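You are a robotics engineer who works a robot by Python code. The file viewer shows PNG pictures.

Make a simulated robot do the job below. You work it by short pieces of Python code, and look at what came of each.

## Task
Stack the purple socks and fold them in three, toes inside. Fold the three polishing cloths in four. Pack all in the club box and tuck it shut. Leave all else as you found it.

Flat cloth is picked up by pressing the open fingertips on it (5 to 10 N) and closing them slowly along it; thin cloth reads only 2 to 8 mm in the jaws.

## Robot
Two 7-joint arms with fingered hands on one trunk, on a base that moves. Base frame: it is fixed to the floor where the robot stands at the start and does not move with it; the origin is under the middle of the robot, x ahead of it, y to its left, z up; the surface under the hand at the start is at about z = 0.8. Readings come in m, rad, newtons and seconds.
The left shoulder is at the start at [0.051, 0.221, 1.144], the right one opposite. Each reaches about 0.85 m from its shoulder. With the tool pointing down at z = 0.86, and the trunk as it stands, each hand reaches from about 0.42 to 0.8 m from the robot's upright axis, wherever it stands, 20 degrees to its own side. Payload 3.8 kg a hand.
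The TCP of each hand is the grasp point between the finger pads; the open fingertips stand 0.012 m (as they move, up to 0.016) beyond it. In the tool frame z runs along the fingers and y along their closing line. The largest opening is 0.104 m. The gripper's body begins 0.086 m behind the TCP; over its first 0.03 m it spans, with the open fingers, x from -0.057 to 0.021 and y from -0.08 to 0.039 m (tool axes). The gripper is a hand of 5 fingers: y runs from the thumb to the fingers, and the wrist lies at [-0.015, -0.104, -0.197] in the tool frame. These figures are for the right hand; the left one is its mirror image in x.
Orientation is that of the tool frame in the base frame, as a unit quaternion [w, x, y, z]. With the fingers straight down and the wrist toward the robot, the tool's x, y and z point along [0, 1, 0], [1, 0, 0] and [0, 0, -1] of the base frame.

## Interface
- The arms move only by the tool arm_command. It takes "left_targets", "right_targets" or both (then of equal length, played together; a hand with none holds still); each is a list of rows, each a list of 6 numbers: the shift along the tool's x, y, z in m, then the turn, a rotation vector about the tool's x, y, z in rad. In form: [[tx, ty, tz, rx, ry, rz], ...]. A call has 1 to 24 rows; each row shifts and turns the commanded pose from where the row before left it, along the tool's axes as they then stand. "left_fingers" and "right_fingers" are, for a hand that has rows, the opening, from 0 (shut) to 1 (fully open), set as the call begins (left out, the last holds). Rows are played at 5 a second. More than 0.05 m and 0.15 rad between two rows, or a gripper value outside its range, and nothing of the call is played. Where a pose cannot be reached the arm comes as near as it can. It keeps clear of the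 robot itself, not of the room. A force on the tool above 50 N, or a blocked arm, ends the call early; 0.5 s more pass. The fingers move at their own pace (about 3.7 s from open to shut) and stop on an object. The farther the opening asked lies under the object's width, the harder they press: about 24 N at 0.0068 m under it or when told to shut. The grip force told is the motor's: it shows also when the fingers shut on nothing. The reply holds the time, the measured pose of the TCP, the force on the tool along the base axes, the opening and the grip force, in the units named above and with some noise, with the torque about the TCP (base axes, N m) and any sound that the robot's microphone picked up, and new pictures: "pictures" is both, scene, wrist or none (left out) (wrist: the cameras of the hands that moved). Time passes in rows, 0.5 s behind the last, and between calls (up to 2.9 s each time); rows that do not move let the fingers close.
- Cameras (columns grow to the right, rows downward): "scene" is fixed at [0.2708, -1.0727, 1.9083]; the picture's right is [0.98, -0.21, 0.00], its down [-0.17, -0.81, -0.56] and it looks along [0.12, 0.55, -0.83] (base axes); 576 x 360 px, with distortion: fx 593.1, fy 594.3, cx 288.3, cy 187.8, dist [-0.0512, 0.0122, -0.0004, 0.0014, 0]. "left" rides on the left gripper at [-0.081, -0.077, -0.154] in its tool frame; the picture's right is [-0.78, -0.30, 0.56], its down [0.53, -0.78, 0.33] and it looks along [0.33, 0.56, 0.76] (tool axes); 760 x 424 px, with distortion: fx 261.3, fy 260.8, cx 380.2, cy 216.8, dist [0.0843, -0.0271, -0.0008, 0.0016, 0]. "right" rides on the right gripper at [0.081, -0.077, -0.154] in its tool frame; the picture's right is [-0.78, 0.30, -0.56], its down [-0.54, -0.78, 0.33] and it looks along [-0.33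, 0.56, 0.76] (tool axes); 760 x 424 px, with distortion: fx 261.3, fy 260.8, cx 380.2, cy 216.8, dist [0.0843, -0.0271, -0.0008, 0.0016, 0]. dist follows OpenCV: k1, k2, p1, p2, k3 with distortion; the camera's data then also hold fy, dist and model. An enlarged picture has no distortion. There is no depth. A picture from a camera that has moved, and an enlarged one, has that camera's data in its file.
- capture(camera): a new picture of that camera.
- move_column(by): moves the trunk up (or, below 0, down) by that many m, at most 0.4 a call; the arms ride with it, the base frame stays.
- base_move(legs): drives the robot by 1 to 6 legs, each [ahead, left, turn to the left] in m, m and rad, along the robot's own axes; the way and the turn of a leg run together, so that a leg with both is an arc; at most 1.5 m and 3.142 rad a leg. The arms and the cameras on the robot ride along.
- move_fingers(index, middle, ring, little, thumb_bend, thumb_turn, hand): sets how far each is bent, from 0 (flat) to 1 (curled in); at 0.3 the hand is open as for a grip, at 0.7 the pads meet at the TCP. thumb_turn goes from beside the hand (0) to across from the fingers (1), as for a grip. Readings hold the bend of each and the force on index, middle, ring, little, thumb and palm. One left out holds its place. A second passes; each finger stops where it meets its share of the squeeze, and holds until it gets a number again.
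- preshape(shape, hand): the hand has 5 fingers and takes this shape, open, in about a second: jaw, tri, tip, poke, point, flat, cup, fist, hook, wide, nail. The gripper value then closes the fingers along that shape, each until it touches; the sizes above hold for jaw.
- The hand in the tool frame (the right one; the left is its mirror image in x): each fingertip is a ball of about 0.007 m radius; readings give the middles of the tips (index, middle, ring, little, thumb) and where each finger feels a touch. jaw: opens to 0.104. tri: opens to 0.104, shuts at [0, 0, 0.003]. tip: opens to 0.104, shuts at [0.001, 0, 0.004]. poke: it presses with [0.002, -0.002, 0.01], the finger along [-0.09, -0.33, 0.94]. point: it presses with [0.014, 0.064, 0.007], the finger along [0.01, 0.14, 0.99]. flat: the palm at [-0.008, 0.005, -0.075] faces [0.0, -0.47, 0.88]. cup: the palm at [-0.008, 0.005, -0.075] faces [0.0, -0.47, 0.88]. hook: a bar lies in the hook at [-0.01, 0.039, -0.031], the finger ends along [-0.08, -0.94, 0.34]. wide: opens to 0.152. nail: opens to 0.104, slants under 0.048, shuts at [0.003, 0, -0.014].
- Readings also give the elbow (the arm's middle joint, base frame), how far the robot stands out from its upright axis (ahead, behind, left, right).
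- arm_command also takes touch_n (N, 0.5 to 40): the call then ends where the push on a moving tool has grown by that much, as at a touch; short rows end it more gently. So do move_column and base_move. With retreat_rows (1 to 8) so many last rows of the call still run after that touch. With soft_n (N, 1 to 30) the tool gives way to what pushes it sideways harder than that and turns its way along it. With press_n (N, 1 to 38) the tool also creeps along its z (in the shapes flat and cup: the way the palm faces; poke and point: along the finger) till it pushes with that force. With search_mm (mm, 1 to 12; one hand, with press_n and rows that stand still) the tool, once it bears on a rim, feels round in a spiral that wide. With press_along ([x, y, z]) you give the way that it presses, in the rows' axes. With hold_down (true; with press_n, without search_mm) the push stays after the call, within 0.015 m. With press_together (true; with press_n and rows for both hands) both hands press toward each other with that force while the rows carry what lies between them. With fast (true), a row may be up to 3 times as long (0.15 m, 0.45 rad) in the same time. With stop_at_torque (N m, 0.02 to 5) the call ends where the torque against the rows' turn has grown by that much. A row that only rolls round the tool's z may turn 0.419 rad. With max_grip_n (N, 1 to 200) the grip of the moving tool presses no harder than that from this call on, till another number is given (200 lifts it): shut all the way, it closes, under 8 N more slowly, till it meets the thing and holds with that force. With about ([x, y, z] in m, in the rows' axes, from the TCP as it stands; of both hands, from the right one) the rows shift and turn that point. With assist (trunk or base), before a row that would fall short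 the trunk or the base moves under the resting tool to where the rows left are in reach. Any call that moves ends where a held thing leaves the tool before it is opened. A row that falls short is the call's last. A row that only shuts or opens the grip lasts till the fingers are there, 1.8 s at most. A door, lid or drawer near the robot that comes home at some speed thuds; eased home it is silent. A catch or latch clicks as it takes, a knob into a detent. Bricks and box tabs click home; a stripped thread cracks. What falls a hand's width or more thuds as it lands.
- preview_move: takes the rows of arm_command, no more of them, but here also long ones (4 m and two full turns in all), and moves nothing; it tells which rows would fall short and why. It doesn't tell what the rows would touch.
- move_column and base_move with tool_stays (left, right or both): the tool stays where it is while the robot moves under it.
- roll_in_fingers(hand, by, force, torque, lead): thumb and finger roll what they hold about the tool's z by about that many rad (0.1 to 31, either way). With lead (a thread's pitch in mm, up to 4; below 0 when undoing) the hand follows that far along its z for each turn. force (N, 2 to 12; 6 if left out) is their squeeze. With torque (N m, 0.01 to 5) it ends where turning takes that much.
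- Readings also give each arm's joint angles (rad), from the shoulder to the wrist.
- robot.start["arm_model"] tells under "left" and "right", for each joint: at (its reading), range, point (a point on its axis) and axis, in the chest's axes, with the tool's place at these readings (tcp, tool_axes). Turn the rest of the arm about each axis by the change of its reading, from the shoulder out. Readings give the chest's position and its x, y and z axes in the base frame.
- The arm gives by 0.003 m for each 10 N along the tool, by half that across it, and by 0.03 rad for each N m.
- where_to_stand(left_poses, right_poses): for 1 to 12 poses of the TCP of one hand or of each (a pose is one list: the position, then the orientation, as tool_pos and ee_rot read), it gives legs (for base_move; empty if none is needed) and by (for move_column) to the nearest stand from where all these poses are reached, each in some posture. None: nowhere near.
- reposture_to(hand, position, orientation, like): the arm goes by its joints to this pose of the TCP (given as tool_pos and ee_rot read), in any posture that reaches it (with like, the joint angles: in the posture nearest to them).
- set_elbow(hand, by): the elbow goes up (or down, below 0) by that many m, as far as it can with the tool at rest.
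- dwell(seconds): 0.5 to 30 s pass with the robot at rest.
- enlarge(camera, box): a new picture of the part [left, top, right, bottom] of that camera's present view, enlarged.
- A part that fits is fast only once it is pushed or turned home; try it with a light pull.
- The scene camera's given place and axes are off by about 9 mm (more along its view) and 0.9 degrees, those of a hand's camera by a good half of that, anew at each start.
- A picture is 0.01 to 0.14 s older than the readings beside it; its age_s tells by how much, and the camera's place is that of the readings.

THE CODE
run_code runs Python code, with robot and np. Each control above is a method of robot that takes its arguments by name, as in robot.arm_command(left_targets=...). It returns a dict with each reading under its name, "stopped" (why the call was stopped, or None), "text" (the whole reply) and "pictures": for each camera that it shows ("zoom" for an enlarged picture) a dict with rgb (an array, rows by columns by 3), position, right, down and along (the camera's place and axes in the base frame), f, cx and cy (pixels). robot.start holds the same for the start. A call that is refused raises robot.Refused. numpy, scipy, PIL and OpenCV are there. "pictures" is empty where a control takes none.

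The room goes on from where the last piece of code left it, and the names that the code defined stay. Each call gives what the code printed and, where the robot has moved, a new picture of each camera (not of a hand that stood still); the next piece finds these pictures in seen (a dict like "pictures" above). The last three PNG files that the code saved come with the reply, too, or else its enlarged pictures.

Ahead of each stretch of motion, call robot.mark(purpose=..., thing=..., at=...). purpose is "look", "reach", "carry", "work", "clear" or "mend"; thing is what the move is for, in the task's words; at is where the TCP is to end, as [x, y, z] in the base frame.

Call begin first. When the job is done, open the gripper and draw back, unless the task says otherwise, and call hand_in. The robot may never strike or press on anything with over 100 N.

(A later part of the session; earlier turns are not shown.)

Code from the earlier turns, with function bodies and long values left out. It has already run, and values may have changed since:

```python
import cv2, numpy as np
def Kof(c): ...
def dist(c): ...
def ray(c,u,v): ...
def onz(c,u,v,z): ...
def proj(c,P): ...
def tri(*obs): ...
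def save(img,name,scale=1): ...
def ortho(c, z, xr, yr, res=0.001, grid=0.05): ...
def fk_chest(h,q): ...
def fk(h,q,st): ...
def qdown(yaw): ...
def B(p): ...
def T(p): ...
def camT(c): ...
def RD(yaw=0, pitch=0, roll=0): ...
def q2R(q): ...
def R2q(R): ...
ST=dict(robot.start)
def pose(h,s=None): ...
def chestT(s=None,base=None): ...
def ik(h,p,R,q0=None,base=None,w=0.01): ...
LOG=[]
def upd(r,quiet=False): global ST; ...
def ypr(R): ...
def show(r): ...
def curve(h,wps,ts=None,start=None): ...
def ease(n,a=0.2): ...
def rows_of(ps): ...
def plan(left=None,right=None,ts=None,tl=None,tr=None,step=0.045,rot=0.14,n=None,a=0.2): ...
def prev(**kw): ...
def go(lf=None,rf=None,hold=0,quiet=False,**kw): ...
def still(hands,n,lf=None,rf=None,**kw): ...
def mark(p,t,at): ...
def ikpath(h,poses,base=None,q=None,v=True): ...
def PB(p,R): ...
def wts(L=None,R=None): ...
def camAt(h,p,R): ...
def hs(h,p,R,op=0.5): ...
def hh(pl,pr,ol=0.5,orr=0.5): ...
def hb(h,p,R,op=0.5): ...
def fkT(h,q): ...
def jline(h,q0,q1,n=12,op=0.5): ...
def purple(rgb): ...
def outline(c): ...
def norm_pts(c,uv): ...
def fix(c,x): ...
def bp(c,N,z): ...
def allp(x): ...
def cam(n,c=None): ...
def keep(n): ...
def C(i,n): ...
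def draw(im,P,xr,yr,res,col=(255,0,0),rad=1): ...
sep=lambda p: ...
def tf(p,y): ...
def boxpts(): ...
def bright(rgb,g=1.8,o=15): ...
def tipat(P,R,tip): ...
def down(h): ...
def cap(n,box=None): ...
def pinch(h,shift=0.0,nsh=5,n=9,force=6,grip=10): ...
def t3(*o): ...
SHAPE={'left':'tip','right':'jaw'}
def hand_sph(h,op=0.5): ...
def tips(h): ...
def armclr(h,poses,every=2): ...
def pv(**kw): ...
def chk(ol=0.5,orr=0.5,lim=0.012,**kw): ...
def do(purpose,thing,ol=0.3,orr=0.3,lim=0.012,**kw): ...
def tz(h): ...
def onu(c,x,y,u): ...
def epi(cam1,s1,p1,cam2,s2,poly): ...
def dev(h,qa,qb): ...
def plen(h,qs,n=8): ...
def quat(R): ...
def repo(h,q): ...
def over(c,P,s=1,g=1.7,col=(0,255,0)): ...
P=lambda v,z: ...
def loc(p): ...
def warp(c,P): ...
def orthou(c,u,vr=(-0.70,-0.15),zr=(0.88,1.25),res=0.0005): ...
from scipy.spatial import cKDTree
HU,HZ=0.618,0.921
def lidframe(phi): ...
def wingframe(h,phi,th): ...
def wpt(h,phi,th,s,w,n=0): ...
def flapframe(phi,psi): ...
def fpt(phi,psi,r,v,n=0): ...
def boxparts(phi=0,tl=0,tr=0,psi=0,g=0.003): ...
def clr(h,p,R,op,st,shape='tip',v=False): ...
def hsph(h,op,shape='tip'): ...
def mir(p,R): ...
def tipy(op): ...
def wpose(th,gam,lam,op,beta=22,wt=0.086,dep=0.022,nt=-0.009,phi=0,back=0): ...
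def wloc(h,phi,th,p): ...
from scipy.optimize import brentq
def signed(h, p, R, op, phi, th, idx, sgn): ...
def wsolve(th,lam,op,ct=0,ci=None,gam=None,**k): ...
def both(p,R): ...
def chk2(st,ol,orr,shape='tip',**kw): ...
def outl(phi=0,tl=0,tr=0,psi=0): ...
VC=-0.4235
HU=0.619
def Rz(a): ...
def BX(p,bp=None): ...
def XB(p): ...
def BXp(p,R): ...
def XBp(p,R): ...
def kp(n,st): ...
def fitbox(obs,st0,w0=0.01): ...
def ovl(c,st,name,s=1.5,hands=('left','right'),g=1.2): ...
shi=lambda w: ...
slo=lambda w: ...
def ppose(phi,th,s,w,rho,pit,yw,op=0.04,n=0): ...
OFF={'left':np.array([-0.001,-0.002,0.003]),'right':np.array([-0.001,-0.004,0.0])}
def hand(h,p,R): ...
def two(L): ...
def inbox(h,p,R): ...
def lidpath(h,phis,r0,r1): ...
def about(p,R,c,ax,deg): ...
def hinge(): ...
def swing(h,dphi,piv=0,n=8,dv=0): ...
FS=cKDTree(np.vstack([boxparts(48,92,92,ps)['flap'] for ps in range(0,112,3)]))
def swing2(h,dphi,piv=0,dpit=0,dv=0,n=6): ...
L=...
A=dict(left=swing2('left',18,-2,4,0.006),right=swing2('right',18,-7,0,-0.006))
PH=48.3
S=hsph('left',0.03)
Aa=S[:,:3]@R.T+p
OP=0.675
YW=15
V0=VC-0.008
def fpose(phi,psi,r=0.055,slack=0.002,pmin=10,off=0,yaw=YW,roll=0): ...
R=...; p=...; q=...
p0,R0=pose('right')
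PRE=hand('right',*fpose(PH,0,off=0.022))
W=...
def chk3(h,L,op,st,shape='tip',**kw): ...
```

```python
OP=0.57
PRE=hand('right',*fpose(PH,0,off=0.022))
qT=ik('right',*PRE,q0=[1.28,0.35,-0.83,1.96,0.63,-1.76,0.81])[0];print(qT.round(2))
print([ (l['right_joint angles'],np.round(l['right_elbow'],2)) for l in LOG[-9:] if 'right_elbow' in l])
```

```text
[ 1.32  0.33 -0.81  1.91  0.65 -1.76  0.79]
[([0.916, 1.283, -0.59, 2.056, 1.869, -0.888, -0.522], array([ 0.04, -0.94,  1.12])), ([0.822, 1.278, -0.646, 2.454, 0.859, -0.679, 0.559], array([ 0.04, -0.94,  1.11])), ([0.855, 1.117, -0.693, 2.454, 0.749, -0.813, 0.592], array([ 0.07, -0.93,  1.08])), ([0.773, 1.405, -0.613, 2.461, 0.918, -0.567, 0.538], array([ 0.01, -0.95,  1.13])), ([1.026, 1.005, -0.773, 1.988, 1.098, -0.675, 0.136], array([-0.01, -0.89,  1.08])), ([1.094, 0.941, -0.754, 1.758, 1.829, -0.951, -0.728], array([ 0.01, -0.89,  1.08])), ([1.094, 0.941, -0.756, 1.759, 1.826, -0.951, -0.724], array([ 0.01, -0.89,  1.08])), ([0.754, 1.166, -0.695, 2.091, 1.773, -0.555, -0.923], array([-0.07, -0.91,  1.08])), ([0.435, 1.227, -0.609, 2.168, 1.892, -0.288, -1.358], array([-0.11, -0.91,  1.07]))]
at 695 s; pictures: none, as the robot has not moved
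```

```python
p0,R0=pose('right')
W=[(p0-0.018*R0[:,2],R0),(p0-0.040*R0[:,2]+[0.0,-0.008,0],RD(85,29,-34)),(np.array([0.415,-0.615,1.03]),RD(78,23,-19)),(np.array([0.43,-0.635,1.10]),RD(66,16,-8))]
chk3('right',W,lambda i:min(0.2+0.055*i,OP),(PH,90,90,0));pv(right=W)
RW,PS=plan(right=W);o_=ikpath('right',PS['right'][::2]+PS['right'][-1:])
PRE2=(PRE[0]+[0.003,0,0.012],PRE[1]);qT=ik('right',*PRE2,q0=qT)[0]
def jl(h,q0,q1,st,op,shape='tip'):
    for t in np.linspace(0,1,9):
        p,R,pts=fkT(h,np.array(q0)*(1-t)+np.array(q1)*t);c=clr(h,*inbox(h,p,R),op,st,shape);print(p.round(3),ypr(R),'elb',pts[3].round(2),'clr',min(v[0] for v in c.values()))
jl('right',o_[-1][0],qT,(PH,90,90,0),OP)
```

```text
right 6 rows
   lid [0.021, 0.03, 0.05, 0.054, 0.057, 0.068, 0.075]
   wl [0.224, 0.229, 0.256, 0.285, 0.301, 0.311, 0.312]
   wr [-0.009, 0.001, 0.024, 0.044, 0.059, 0.071, 0.078]
   flap [0.017, 0.019, 0.035, 0.038, 0.039, 0.045, 0.049]
   wall [0.019, 0.03, 0.06, 0.097, 0.129, 0.165, 0.182]
6 rows: every row is in reach
right [ 0.4509 -0.5408  0.9577] [ 86.2  30.1 -38.6] err 0.0000 0.000 [ 0.43  1.22 -0.61  2.17  1.9  -0.29 -1.36] elb [ 0.07 -0.91  1.07] wr [ 0.33 -0.71  1.05]
right [ 0.4211 -0.5755  0.9949] [ 83.8  27.9 -30.5] err 0.0000 0.000 [ 0.39  1.48 -0.47  2.24  2.24 -0.38 -1.41] elb [ 0.05 -0.93  1.14] wr [ 0.32 -0.74  1.1 ]
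right [ 0.4163 -0.6227  1.0465] [ 75.3  21.2 -15.6] err 0.0000 0.000 [ 0.57  1.52 -0.38  2.14  2.18 -0.76 -1.  ] elb [ 0.05 -0.93  1.16] wr [ 0.34 -0.77  1.19]
right [ 0.43  -0.635  1.1  ] [66. 16. -8.] err 0.0000 0.000 [ 0.93  1.32 -0.46  2.04  1.93 -1.1  -0.57] elb [ 0.09 -0.92  1.13] wr [ 0.36 -0.77  1.26]
right [ 0.43  -0.635  1.1  ] [66. 16. -8.] err 0.0000 0.000 [ 0.93  1.32 -0.46  2.04  1.93 -1.1  -0.57] elb [ 0.09 -0.92  1.13] wr [ 0.36 -0.77  1.26]
[ 0.43  -0.635  1.1  ] [66. 16. -8.] elb [ 0.09 -0.92  1.13] clr 0.048
[ 0.44  -0.619  1.087] [61.5 13.1 -4.5] elb [ 0.12 -0.91  1.11] clr 0.033
[ 0.451 -0.599  1.077] [56.6 10.  -2. ] elb [ 0.15 -0.89  1.1 ] clr 0.019
[ 0.462 -0.575  1.072] [51.2  7.2 -0.5] elb [ 0.18 -0.87  1.09] clr 0.017
[ 0.473 -0.549  1.073] [45.1  5.1 -0. ] elb [ 0.21 -0.84  1.08] clr 0.015
[ 0.483 -0.52   1.078] [38.3  4.1 -0.2] elb [ 0.23 -0.82  1.08] clr -0.004
[ 0.49  -0.488  1.089] [30.9  4.5 -0.7] elb [ 0.25 -0.78  1.08] clr 0.007
[ 0.493 -0.455  1.106] [23.   6.5 -0.9] elb [ 0.27 -0.75  1.09] clr 0.019
[ 0.493 -0.421  1.127] [14.8 10.   0. ] elb [ 0.29 -0.71  1.09] clr 0.032
at 695 s; pictures: scene
```

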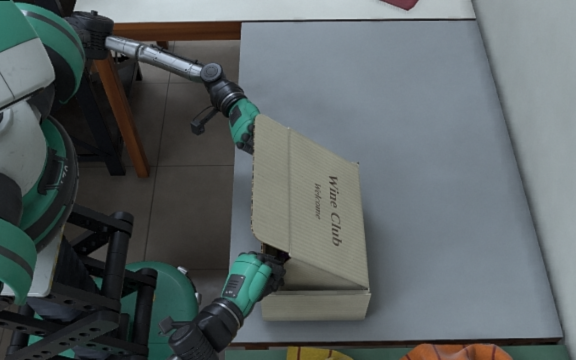

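```python
W2=[(p0-0.003*R0[:,2],R0)]+W
mark('reach','club box',PRE[0])
r=go(right=W2,ts=[0.22,0.40,0.56,0.78,1.0],n=11,rf=OP,max_grip_n=200)
print(ST['right_joint angles'],ST['left_finger forces'])
W=[(np.array([0.462,-0.565,1.135]),RD(44,12,-2)),(PRE[0]+[-0.002,-0.05,0.022],RD(23,10,0)),PRE]
chk3('right',W,OP,(PH,90,90,0));pv(right=W)
RW,PS=plan(right=W);o_=ikpath('right',PS['right'])
CL=cap('left');CR=cap('right');cs=cap('scene',[220,100,400,340])
ovl(CL,(PH,90,90,0),'a.png');ovl(CR,(PH,90,90,0),'b.png');ovl(cs,(PH,90,90,0),'c.png',2)
```

```text
t 699.6 stopped: None
  left [ 0.451  -0.2968  0.9581] [-100.4   32.7   58.2] F [ 0.7 -0.3  1.3] w 0.0036 g 7.2 ff [8.1, 0.1, 0.0, 0.0, 8.1, 0.0]
  right [ 0.4328 -0.6362  1.0987] [65.6 16.  -7. ] F [-0.3  0.9 -1.1] w 0.0596 g 0.0 ff [0.0, 0.0, 0.0, 0.0, 0.0, 0.0]
  > right joints allow a turn about the tool's z of: [3.142, -2.618]
[0.871, 1.278, -0.389, 2.019, 1.902, -1.145, -0.559] [8.1, 0.1, 0.0, 0.0, 8.1, 0.0]
right 9 rows
   lid [0.073, 0.072, 0.074, 0.08, 0.085, 0.078, 0.076, 0.075, 0.061, 0.055]
   wl [0.311, 0.307, 0.294, 0.276, 0.255, 0.232, 0.207, 0.181, 0.151, 0.14]
   wr [0.076, 0.075, 0.077, 0.083, 0.088, 0.081, 0.088, 0.108, 0.124, 0.132]
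   flap [0.05, 0.048, 0.049, 0.058, 0.043, 0.031, 0.035, 0.037, 0.026, 0.021]
   wall [0.181, 0.184, 0.193, 0.197, 0.198, 0.198, 0.202, 0.202, 0.187, 0.181]
9 rows: every row is in reach
right [ 0.4328 -0.6362  1.0987] [65.6 16.  -7. ] err 0.0000 0.000 [ 0.87  1.28 -0.39  2.02  1.9  -1.15 -0.56] elb [ 0.1  -0.92  1.12] wr [ 0.36 -0.77  1.26]
right [ 0.4357 -0.6306  1.1037] [63.6 15.6 -6.4] err 0.0000 0.000 [ 0.92  1.25 -0.42  2.02  1.85 -1.17 -0.48] elb [ 0.11 -0.92  1.12] wr [ 0.36 -0.77  1.27]
right [ 0.4439 -0.6127  1.1174] [57.6 14.3 -4.7] err 0.0000 0.000 [ 1.05  1.16 -0.48  2.03  1.71 -1.22 -0.27] elb [ 0.13 -0.91  1.12] wr [ 0.36 -0.74  1.28]
right [ 0.4537 -0.5884  1.1301] [50.4 12.9 -3.1] err 0.0000 0.000 [ 1.17  1.06 -0.57  2.03  1.55 -1.29 -0.04] elb [ 0.16 -0.89  1.12] wr [ 0.36 -0.7   1.3 ]
right [ 0.4631 -0.5616  1.1352] [43.1 11.9 -1.9] err 0.0000 0.000 [ 1.26  0.95 -0.64  2.03  1.4  -1.35  0.17] elb [ 0.19 -0.87  1.12] wr [ 0.36 -0.67  1.31]
right [ 0.4737 -0.5315  1.1363] [35.7 11.  -0.9] err 0.0000 0.000 [ 1.33  0.84 -0.73  2.02  1.24 -1.42  0.38] elb [ 0.22 -0.85  1.12] wr [ 0.37 -0.62  1.31]
right [ 0.4834 -0.4982  1.1369] [28.4 10.2 -0.2] err 0.0000 0.000 [ 1.4   0.71 -0.81  1.99  1.09 -1.5   0.56] elb [ 0.24 -0.82  1.13] wr [ 0.37 -0.58  1.31]
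right [ 0.488  -0.463   1.1362] [21.6 10.   0. ] err 0.0000 0.000 [ 1.46  0.59 -0.89  1.95  0.96 -1.58  0.74] elb [ 0.27 -0.79  1.13] wr [ 0.37 -0.53  1.31]
right [ 0.4894 -0.4317  1.1215] [16.5 10.   0. ] err 0.0000 0.000 [ 1.48  0.49 -0.97  1.92  0.85 -1.63  0.88] elb [ 0.28 -0.76  1.13] wr [ 0.36 -0.49  1.3 ]
right [ 0.4895 -0.4207  1.1151] [14.8 10.   0. ] err 0.0000 0.000 [ 1.48  0.45 -1.    1.91  0.81 -1.64  0.92] elb [ 0.28 -0.75  1.13] wr [ 0.36 -0.47  1.29]
at 700 s; pictures: scene, right, a.png, b.png, c.png
```

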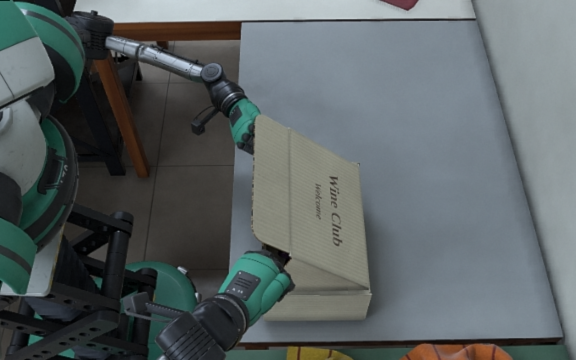

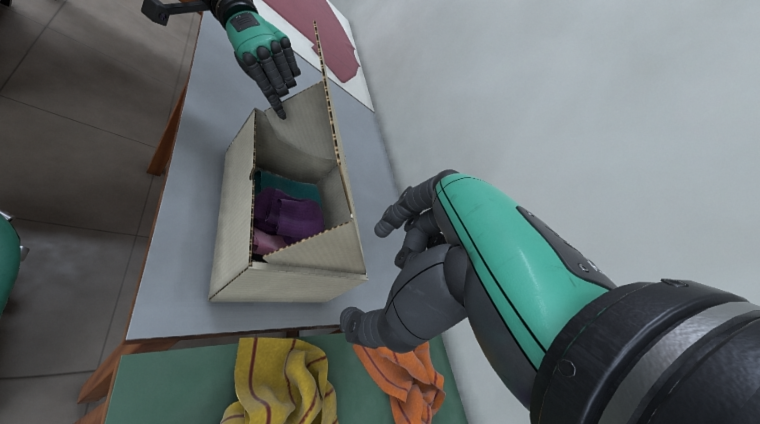

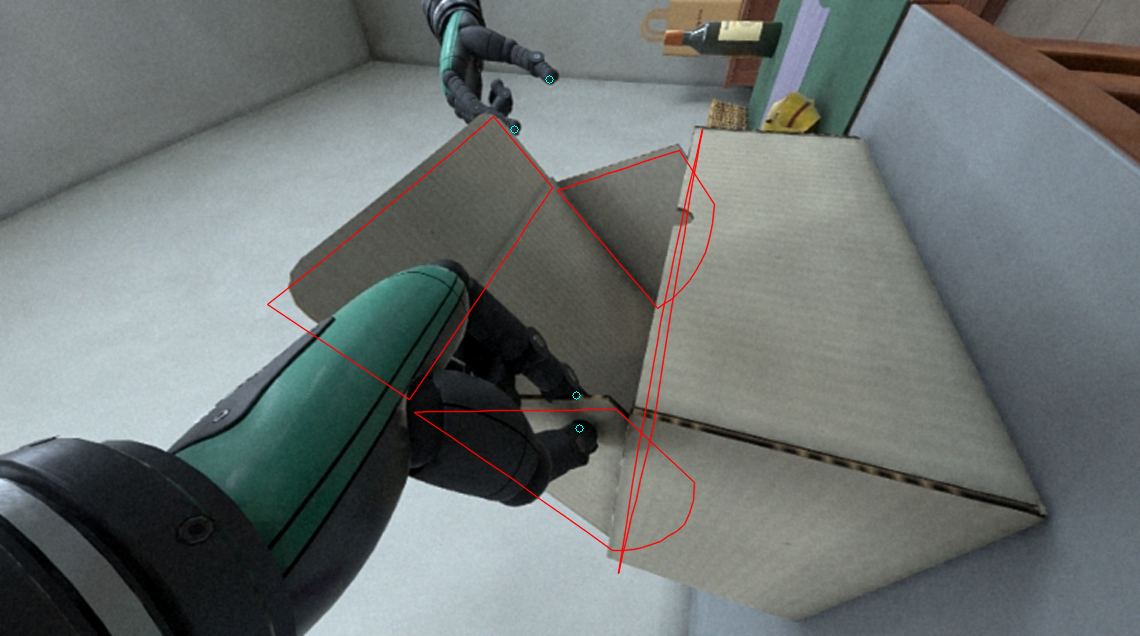

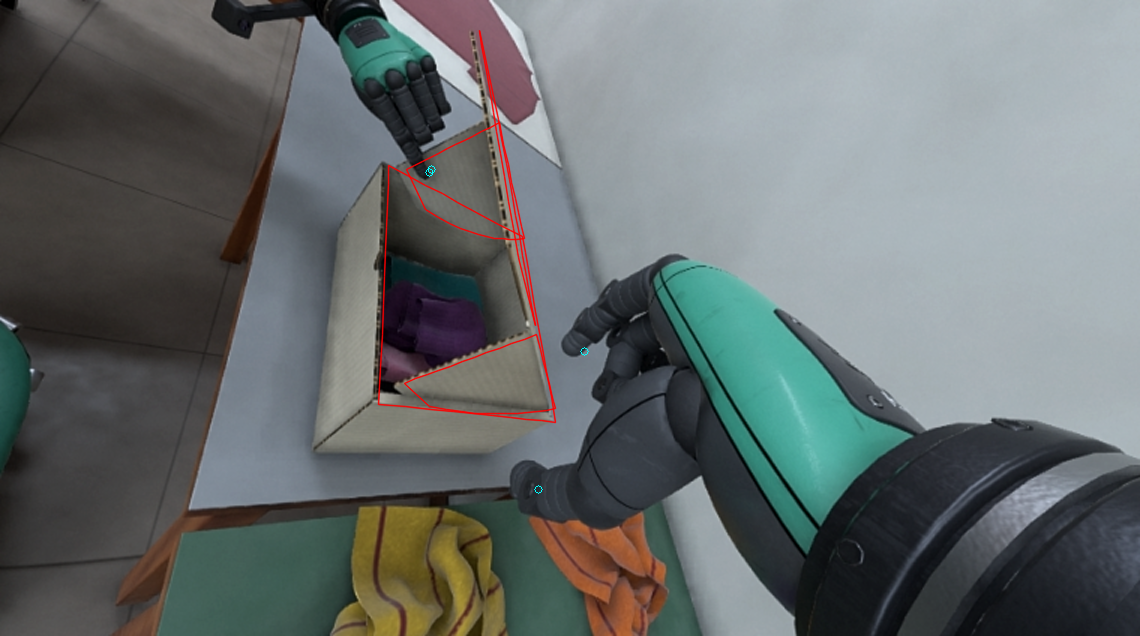

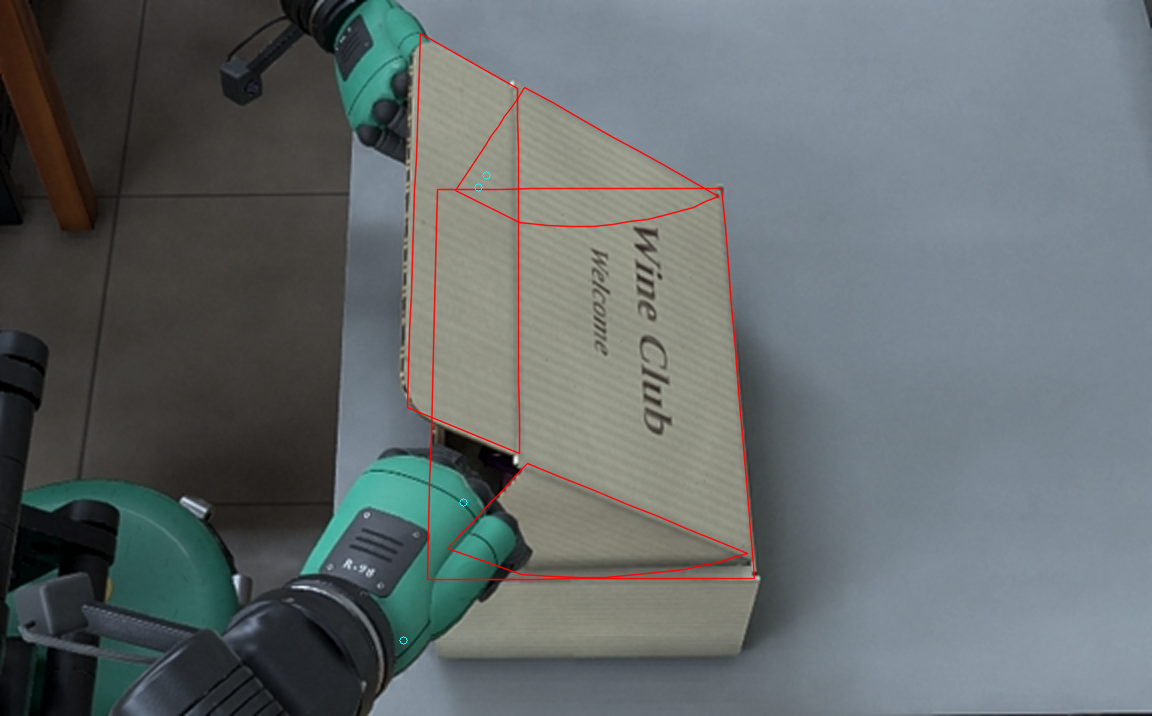

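```python
LL=0.190;BP=np.array([-0.002,0.0055,0.0]);OFF['right']=np.array([-0.001,-0.004,0.0])
r=go(right=W,quiet=True)
b=0.7-0.4*OP
r=upd(robot.move_fingers(index=b,middle=b,ring=b,little=b,thumb_bend=b,thumb_turn=1.0,hand='right'))
SHAPE['right']='jaw'
print(np.array(ST['right_fingertips']),ST['right_joint angles'])
CL=cap('left');CR=cap('right');cs=cap('scene',[220,100,400,340])
ovl(CL,(PH,90,90,0),'a.png');ovl(CR,(PH,90,90,0),'b.png');ovl(cs,(PH,90,90,0),'c.png',2)
```

```text
t 703.1 stopped: None
  left [ 0.4512 -0.2967  0.9581] [-100.4   32.7   58.2] F [ 0.3 -0.1  1.2] w 0.0036 g 6.9 ff [7.8, 0.1, 0.1, 0.0, 8.4, 0.0]
  right [ 0.4884 -0.4201  1.1145] [15.2 10.  -0.1] F [-0.1  1.  -0.7] w 0.0606 g 0.1 ff [0.0, 0.1, 0.0, 0.1, 0.0, 0.0]
[[ 0.006   0.0367  0.0042]
 [-0.0104  0.0084 -0.0207]
 [-0.0268  0.0029 -0.0289]
 [-0.0385 -0.0012 -0.0391]
 [ 0.0006 -0.0382  0.0026]] [1.501, 0.464, -1.018, 1.916, 0.833, -1.63, 0.93]
at 703 s; pictures: scene, right, a.png, b.png, c.png
```

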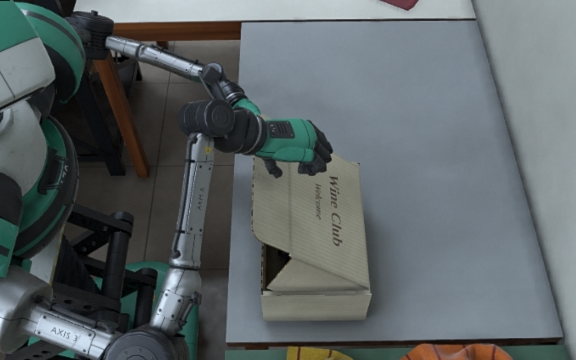

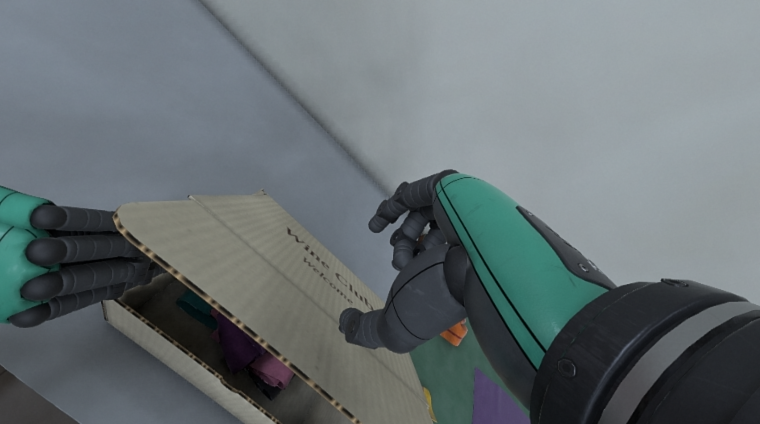

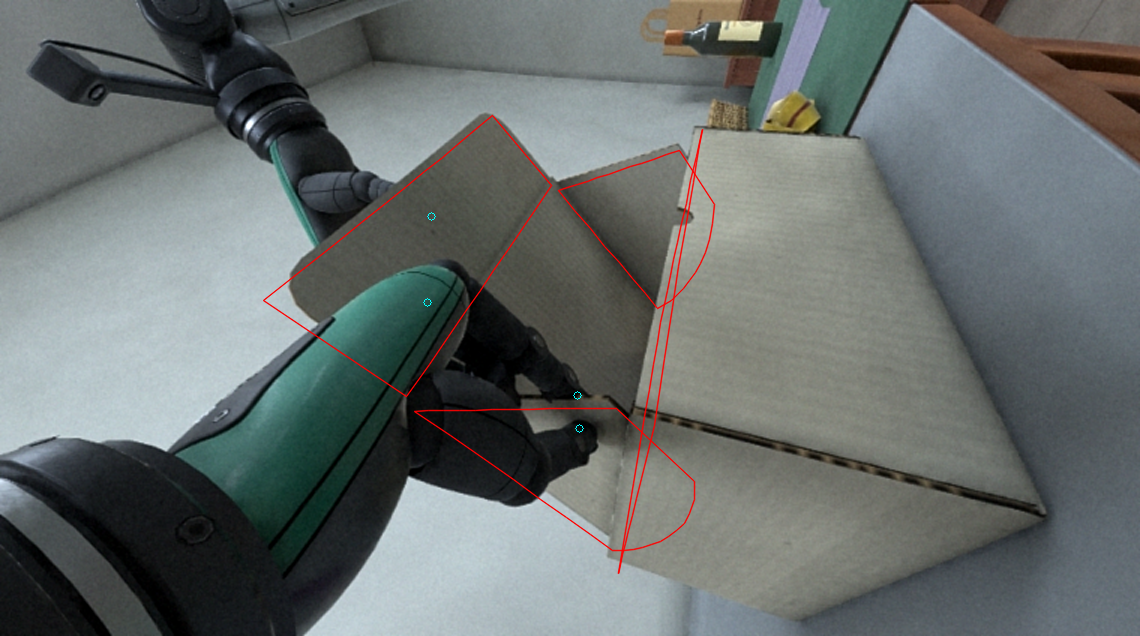

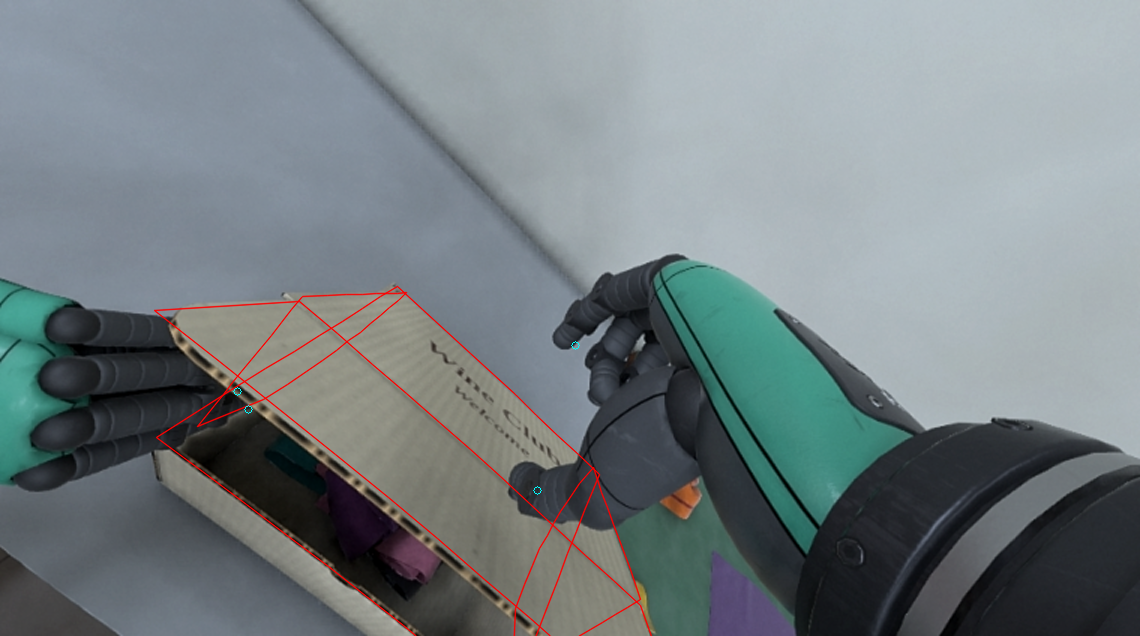

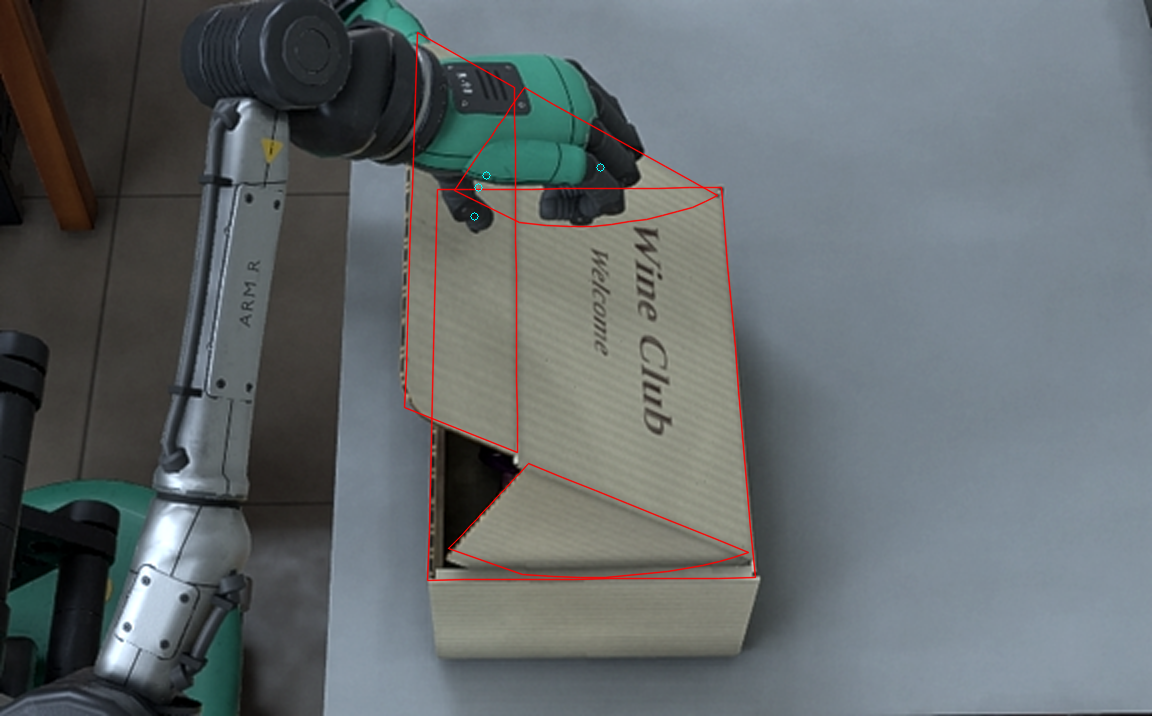

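```python
L=[hand('right',*fpose(PH,ps,r=r_)) for ps,r_ in((0,0.066),(15,0.065),(30,0.063),(45,0.061),(58,0.059),(68,0.058))]
mark('work','club box',L[-1][0])
r=go(right=L,step=0.009)
print(np.array(ST['right_fingertips']),ST['right_touch'],ST['right_joint angles'])
CL=cap('left');CR=cap('right');cs=cap('scene',[220,100,400,340])
ovl(CL,(PH,90,90,68),'a.png');ovl(CR,(PH,90,90,68),'b.png');ovl(cs,(PH,90,90,68),'c.png',2)
```

```text
Traceback (most recent call last):
  File "code353", line 1, in <module>
    L=[hand('right',*fpose(PH,ps,r=r_)) for ps,r_ in((0,0.066),(15,0.065),(30,0.063),(45,0.061),(58,0.059),(68,0.058))]
                     ~~~~~^^^^^^^^^^^^
  File "code348", line 12, in fpose
    pt=max(brentq(gap,-60,85),pmin);return mk(pt)
           ~~~~~~^^^^^^^^^^^^
ValueError: f(a) and f(b) must have different signs
at 703 s; pictures: none, as the robot has not moved
```

```python
def fpose(phi,psi,r=0.055,slack=0.002,pmin=10,off=0,yaw=None,roll=0):
    yaw=YW if yaw is None else yaw
    tp=fpt(phi,psi,r,V0,-0.009-off);es,en=lidframe(phi)
    def mk(pt):
        R=RD(yaw,pt,roll);return tp-R@np.array([0,-0.038,0.003]),R
    def gap(pt):
        p,R=mk(pt);F=np.array([[0.006,0.0367,0.004],[-0.011,0.0367,0.004],[-0.028,0.037,0]])@R.T+p
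        return (-(F-np.array([HU,VC,HZ]))@en).min()-0.009-slack
    return mk(pmin if gap(pmin)>0 else brentq(gap,pmin,89))
L=[hand('right',*fpose(PH,ps,r=r_)) for ps,r_ in((0,0.066),(15,0.065),(30,0.063),(45,0.061),(58,0.059),(68,0.058))]
for p,R in L: print(p.round(3),ypr(R))
if pv(right=L):
    mark('work','club box',L[-1][0])
    r=go(right=L,step=0.009)
    print(np.array(ST['right_fingertips']),ST['right_touch'],ST['right_joint angles'])
    CL=cap('left');CR=cap('right');cs=cap('scene',[220,100,400,340])
    ovl(CL,(PH,90,90,68),'a.png');ovl(CR,(PH,90,90,68),'b.png');ovl(cs,(PH,90,90,68),'c.png',2)
```

```text
Traceback (most recent call last):
  File "code354", line 10, in <module>
    L=[hand('right',*fpose(PH,ps,r=r_)) for ps,r_ in((0,0.066),(15,0.065),(30,0.063),(45,0.061),(58,0.059),(68,0.058))]
                     ~~~~~^^^^^^^^^^^^
  File "code354", line 9, in fpose
    return mk(pmin if gap(pmin)>0 else brentq(gap,pmin,89))
                                       ~~~~~~^^^^^^^^^^^^^
ValueError: f(a) and f(b) must have different signs
at 703 s; pictures: none, as the robot has not moved
```

```python
def sdist(F,phi,psi):
    es,en=lidframe(phi);o,ef,nf=flapframe(phi,psi);out=[]
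    for f in np.atleast_2d(F):
        d=f-o;d=np.array([d[0],0,d[2]])
        if d@es<=0 and (d@ef<=0 or -(d@en)>-(d@nf)): out.append(-(d@en))
        elif d@ef>=0: out.append(-(d@nf))
        else: out.append(np.linalg.norm(d))
    return np.array(out)
def fpose(phi,psi,r=0.055,slack=0.002,pmin=10,off=0,yaw=None,roll=0):
    yaw=YW if yaw is None else yaw
    tp=fpt(phi,psi,r,V0,-0.009-off)
    def mk(pt):
        R=RD(yaw,pt,roll);return tp-R@np.array([0,-0.038,0.003]),R
    def gap(pt):
        p,R=mk(pt);F=np.array([[0.006,0.0367,0.004],[-0.011,0.0367,0.004],[-0.028,0.037,0]])@R.T+p
        return sdist(F,phi,psi).min()-0.009-slack
    for pt in np.arange(pmin,90,0.25):
        if gap(pt)>=0: return mk(pt)
for ph,ps,r_ in[(PH,0,0.066),(PH,30,0.063),(PH,45,0.061),(PH,58,0.059),(PH,68,0.058),(PH,80,0.056),(PH+2,95,0.055),(PH+6,110,0.055),(62,110,0.055),(69,110,0.055)]:
    p,R=fpose(ph,ps,r=r_);idx=p+R@[0.006,0.0367,0.004]
    print(ph,ps,p.round(3),ypr(R),'idx s %.3f'%((idx-[HU,VC,HZ])@lidframe(ph)[0]),{k:v for k,v in clr('right',p,R,OP,(ph,90,90,ps),'jaw').items() if k in('lid','flap','wall')})
```

```text
48.3 0 [ 0.469 -0.422  1.108] [15. 10.  0.] idx s 0.212 {'lid': (0.057, 40), 'flap': (0.0, 40), 'wall': (0.171, 40)}
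48.3 30 [ 0.453 -0.422  1.079] [15. 10.  0.] idx s 0.205 {'lid': (0.025, 0), 'flap': (-0.0, 40), 'wall': (0.141, 40)}
48.3 45 [ 0.451 -0.422  1.062] [15. 10.  0.] idx s 0.195 {'lid': (0.01, 0), 'flap': (-0.001, 40), 'wall': (0.125, 40)}
48.3 58 [ 0.453 -0.422  1.05 ] [15.  11.2  0. ] idx s 0.186 {'lid': (0.001, 0), 'flap': (-0.001, 40), 'wall': (0.112, 40)}
48.3 68 [ 0.455 -0.422  1.045] [15.  18.2  0. ] idx s 0.185 {'lid': (0.001, 0), 'flap': (-0.001, 40), 'wall': (0.102, 40)}
48.3 80 [ 0.46  -0.423  1.038] [15.  23.2  0. ] idx s 0.179 {'lid': (0.001, 0), 'flap': (-0.001, 40), 'wall': (0.092, 40)}
50.3 95 [ 0.465 -0.423  1.023] [15.  28.8 -0. ] idx s 0.169 {'lid': (0.001, 0), 'flap': (-0.002, 40), 'wall': (0.076, 40)}
54.3 110 [ 0.471 -0.423  1.003] [15.  30.8  0. ] idx s 0.152 {'lid': (0.001, 0), 'flap': (-0.002, 40), 'wall': (0.056, 40)}
62 110 [ 0.462 -0.424  0.983] [15.  37.5  0. ] idx s 0.151 {'lid': (0.001, 0), 'flap': (-0.002, 40), 'wall': (0.031, 40)}
69 110 [ 0.456 -0.425  0.963] [15.  43.5 -0. ] idx s 0.150 {'lid': (0.001, 0), 'flap': (-0.002, 40), 'wall': (0.009, 40)}
at 703 s; pictures: none, as the robot has not moved
```

```python
L=[hand('right',*fpose(PH,ps,r=r_,slack=0.005,pmin=pm)) for ps,r_,pm in((0,0.066,10),(15,0.065,11),(30,0.063,13),(45,0.061,16),(58,0.059,19),(68,0.058,22))]
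if pv(right=L):
    mark('work','club box',L[-1][0])
    r=go(right=L,step=0.009)
    print(np.array(ST['right_fingertips']),ST['right_touch'],ST['right_joint angles'])
    CL=cap('left');CR=cap('right');cs=cap('scene',[220,100,400,340])
    ovl(CL,(PH,90,90,68),'a.png');ovl(CR,(PH,90,90,68),'b.png');ovl(cs,(PH,90,90,68),'c.png',2)
```

```text
3 rows: every row is in reach
t 707.0 stopped: None
  left [ 0.4518 -0.2977  0.9579] [-100.7   32.7   58.5] F [ 2.  -2.  -0.1] w 0.0038 g 6.7 ff [9.1, 0.1, 0.1, 0.0, 7.6, 0.0]
  right [ 0.4497 -0.4206  1.0497] [15.  22.6  0. ] F [-2.8  2.5  3.3] w 0.0702 g 2.4 ff [0.1, 0.0, 0.1, 0.1, 4.8, 0.0]
  > right joints allow a turn about the tool's z of: [1.745, -4.189]
[[ 0.006   0.0367  0.0042]
 [-0.0112  0.0374  0.0045]
 [-0.0264  0.0372 -0.0005]
 [-0.0417  0.0361 -0.0117]
 [-0.0008 -0.0484  0.0021]] [None, None, None, None, [-0.0068, -0.0516, 0.0098]] [1.319, 0.623, -1.162, 2.258, 0.469, -1.513, 1.15]
at 707 s; pictures: scene, right, a.png, b.png, c.png
```

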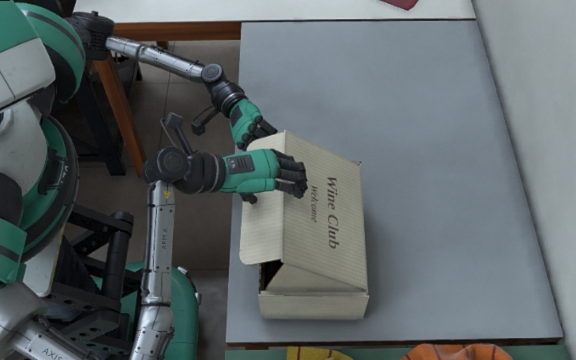

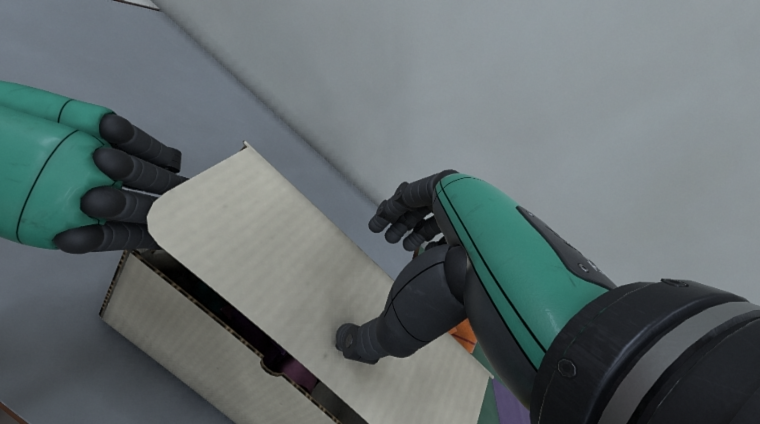

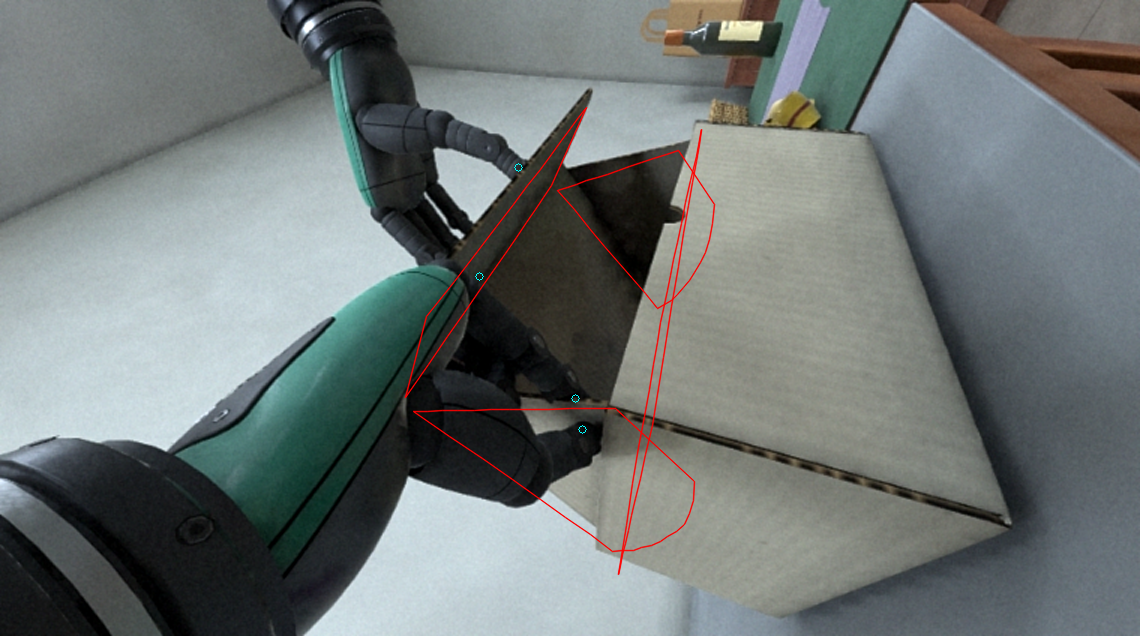

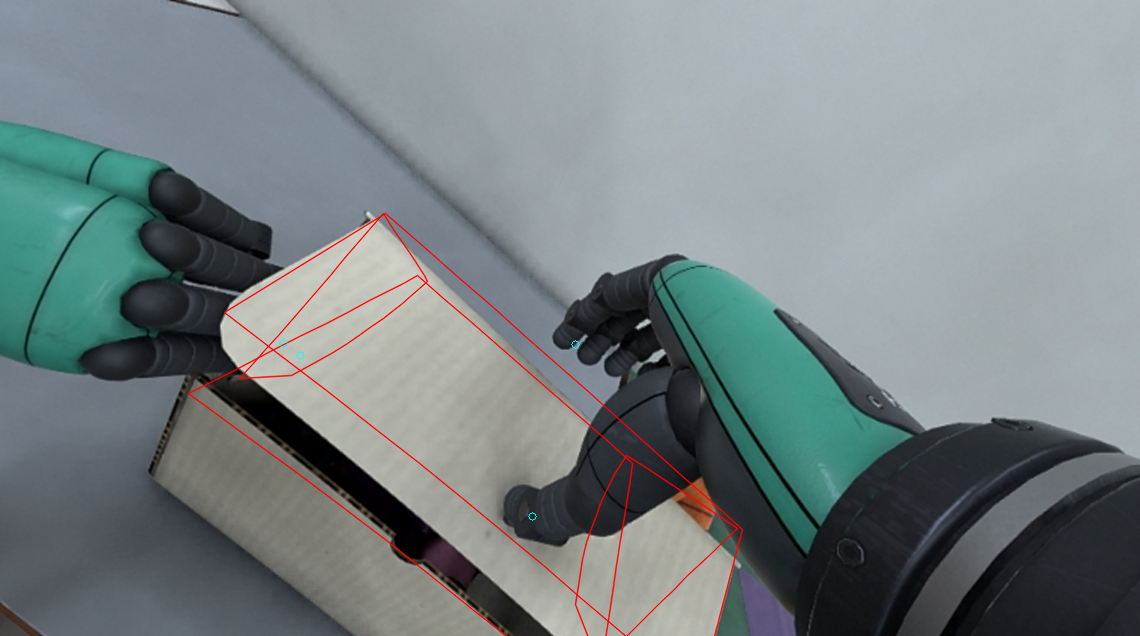

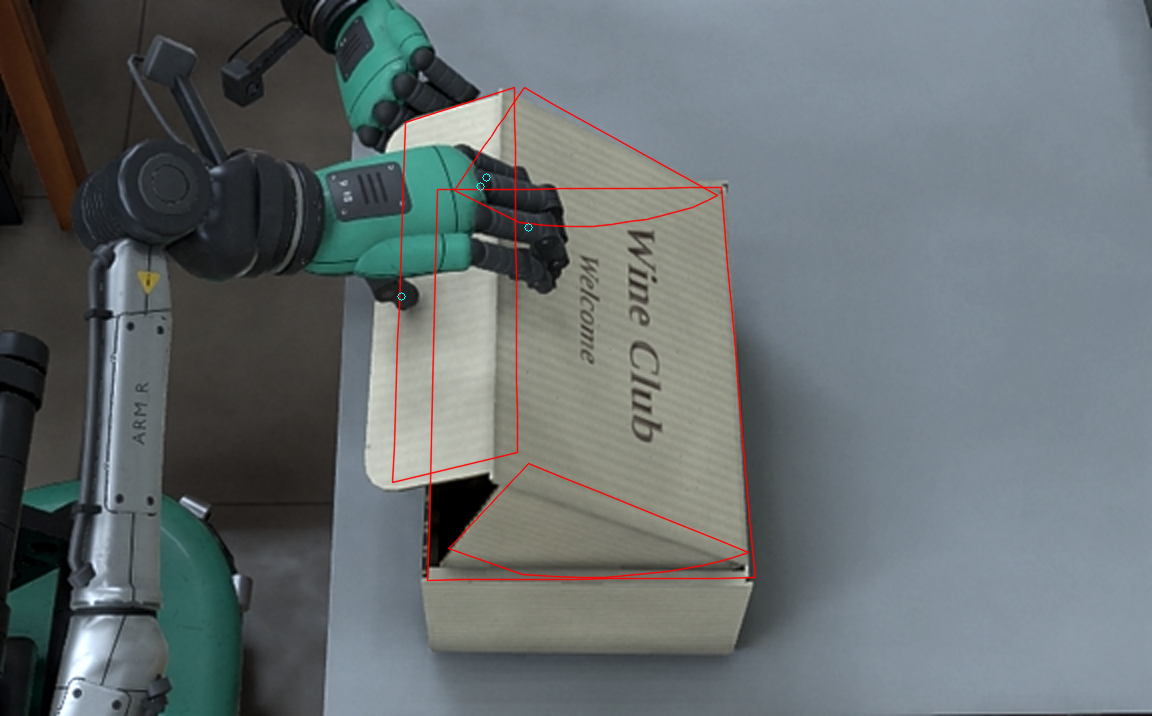

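```python
CL=cap('left');CR=cap('right');cs=cap('scene',[220,100,400,340])
save(bright(CL['rgb'],1.3,3),'a.png',1.8);save(bright(CR['rgb'],1.2,3),'b.png',1.8);save(bright(cs['rgb'],1.2,3),'c.png',2.4)
for h in('left','right'): print(h,pose(h)[0],ypr(pose(h)[1]),tips(h),ST[h+'_force'],ST[h+'_finger forces'],ST[h+'_touch'])
print(ST['time_s'])
```

```text
left [ 0.4518 -0.2977  0.9579] [-100.7   32.7   58.5] [[ 0.4517 -0.2981  0.9532]
 [ 0.4557 -0.2852  0.9466]] [1.6, -2.4, -0.1] [9.1, 0.1, 0.1, 0.0, 7.6, 0.0] [[-0.0016, 0.0008, -0.0124], None, None, None, [-0.0029, -0.0126, 0.0049]]
right [ 0.4497 -0.4206  1.0497] [15.  22.6  0. ] [[ 0.4824 -0.4056  1.0599]
 [ 0.4076 -0.4327  1.0292]] [-2.3, 3.0, 3.3] [0.1, 0.0, 0.1, 0.1, 4.8, 0.0] [None, None, None, None, [-0.0068, -0.0516, 0.0098]]
707.0
at 707 s; pictures: a.png, b.png, c.png
```

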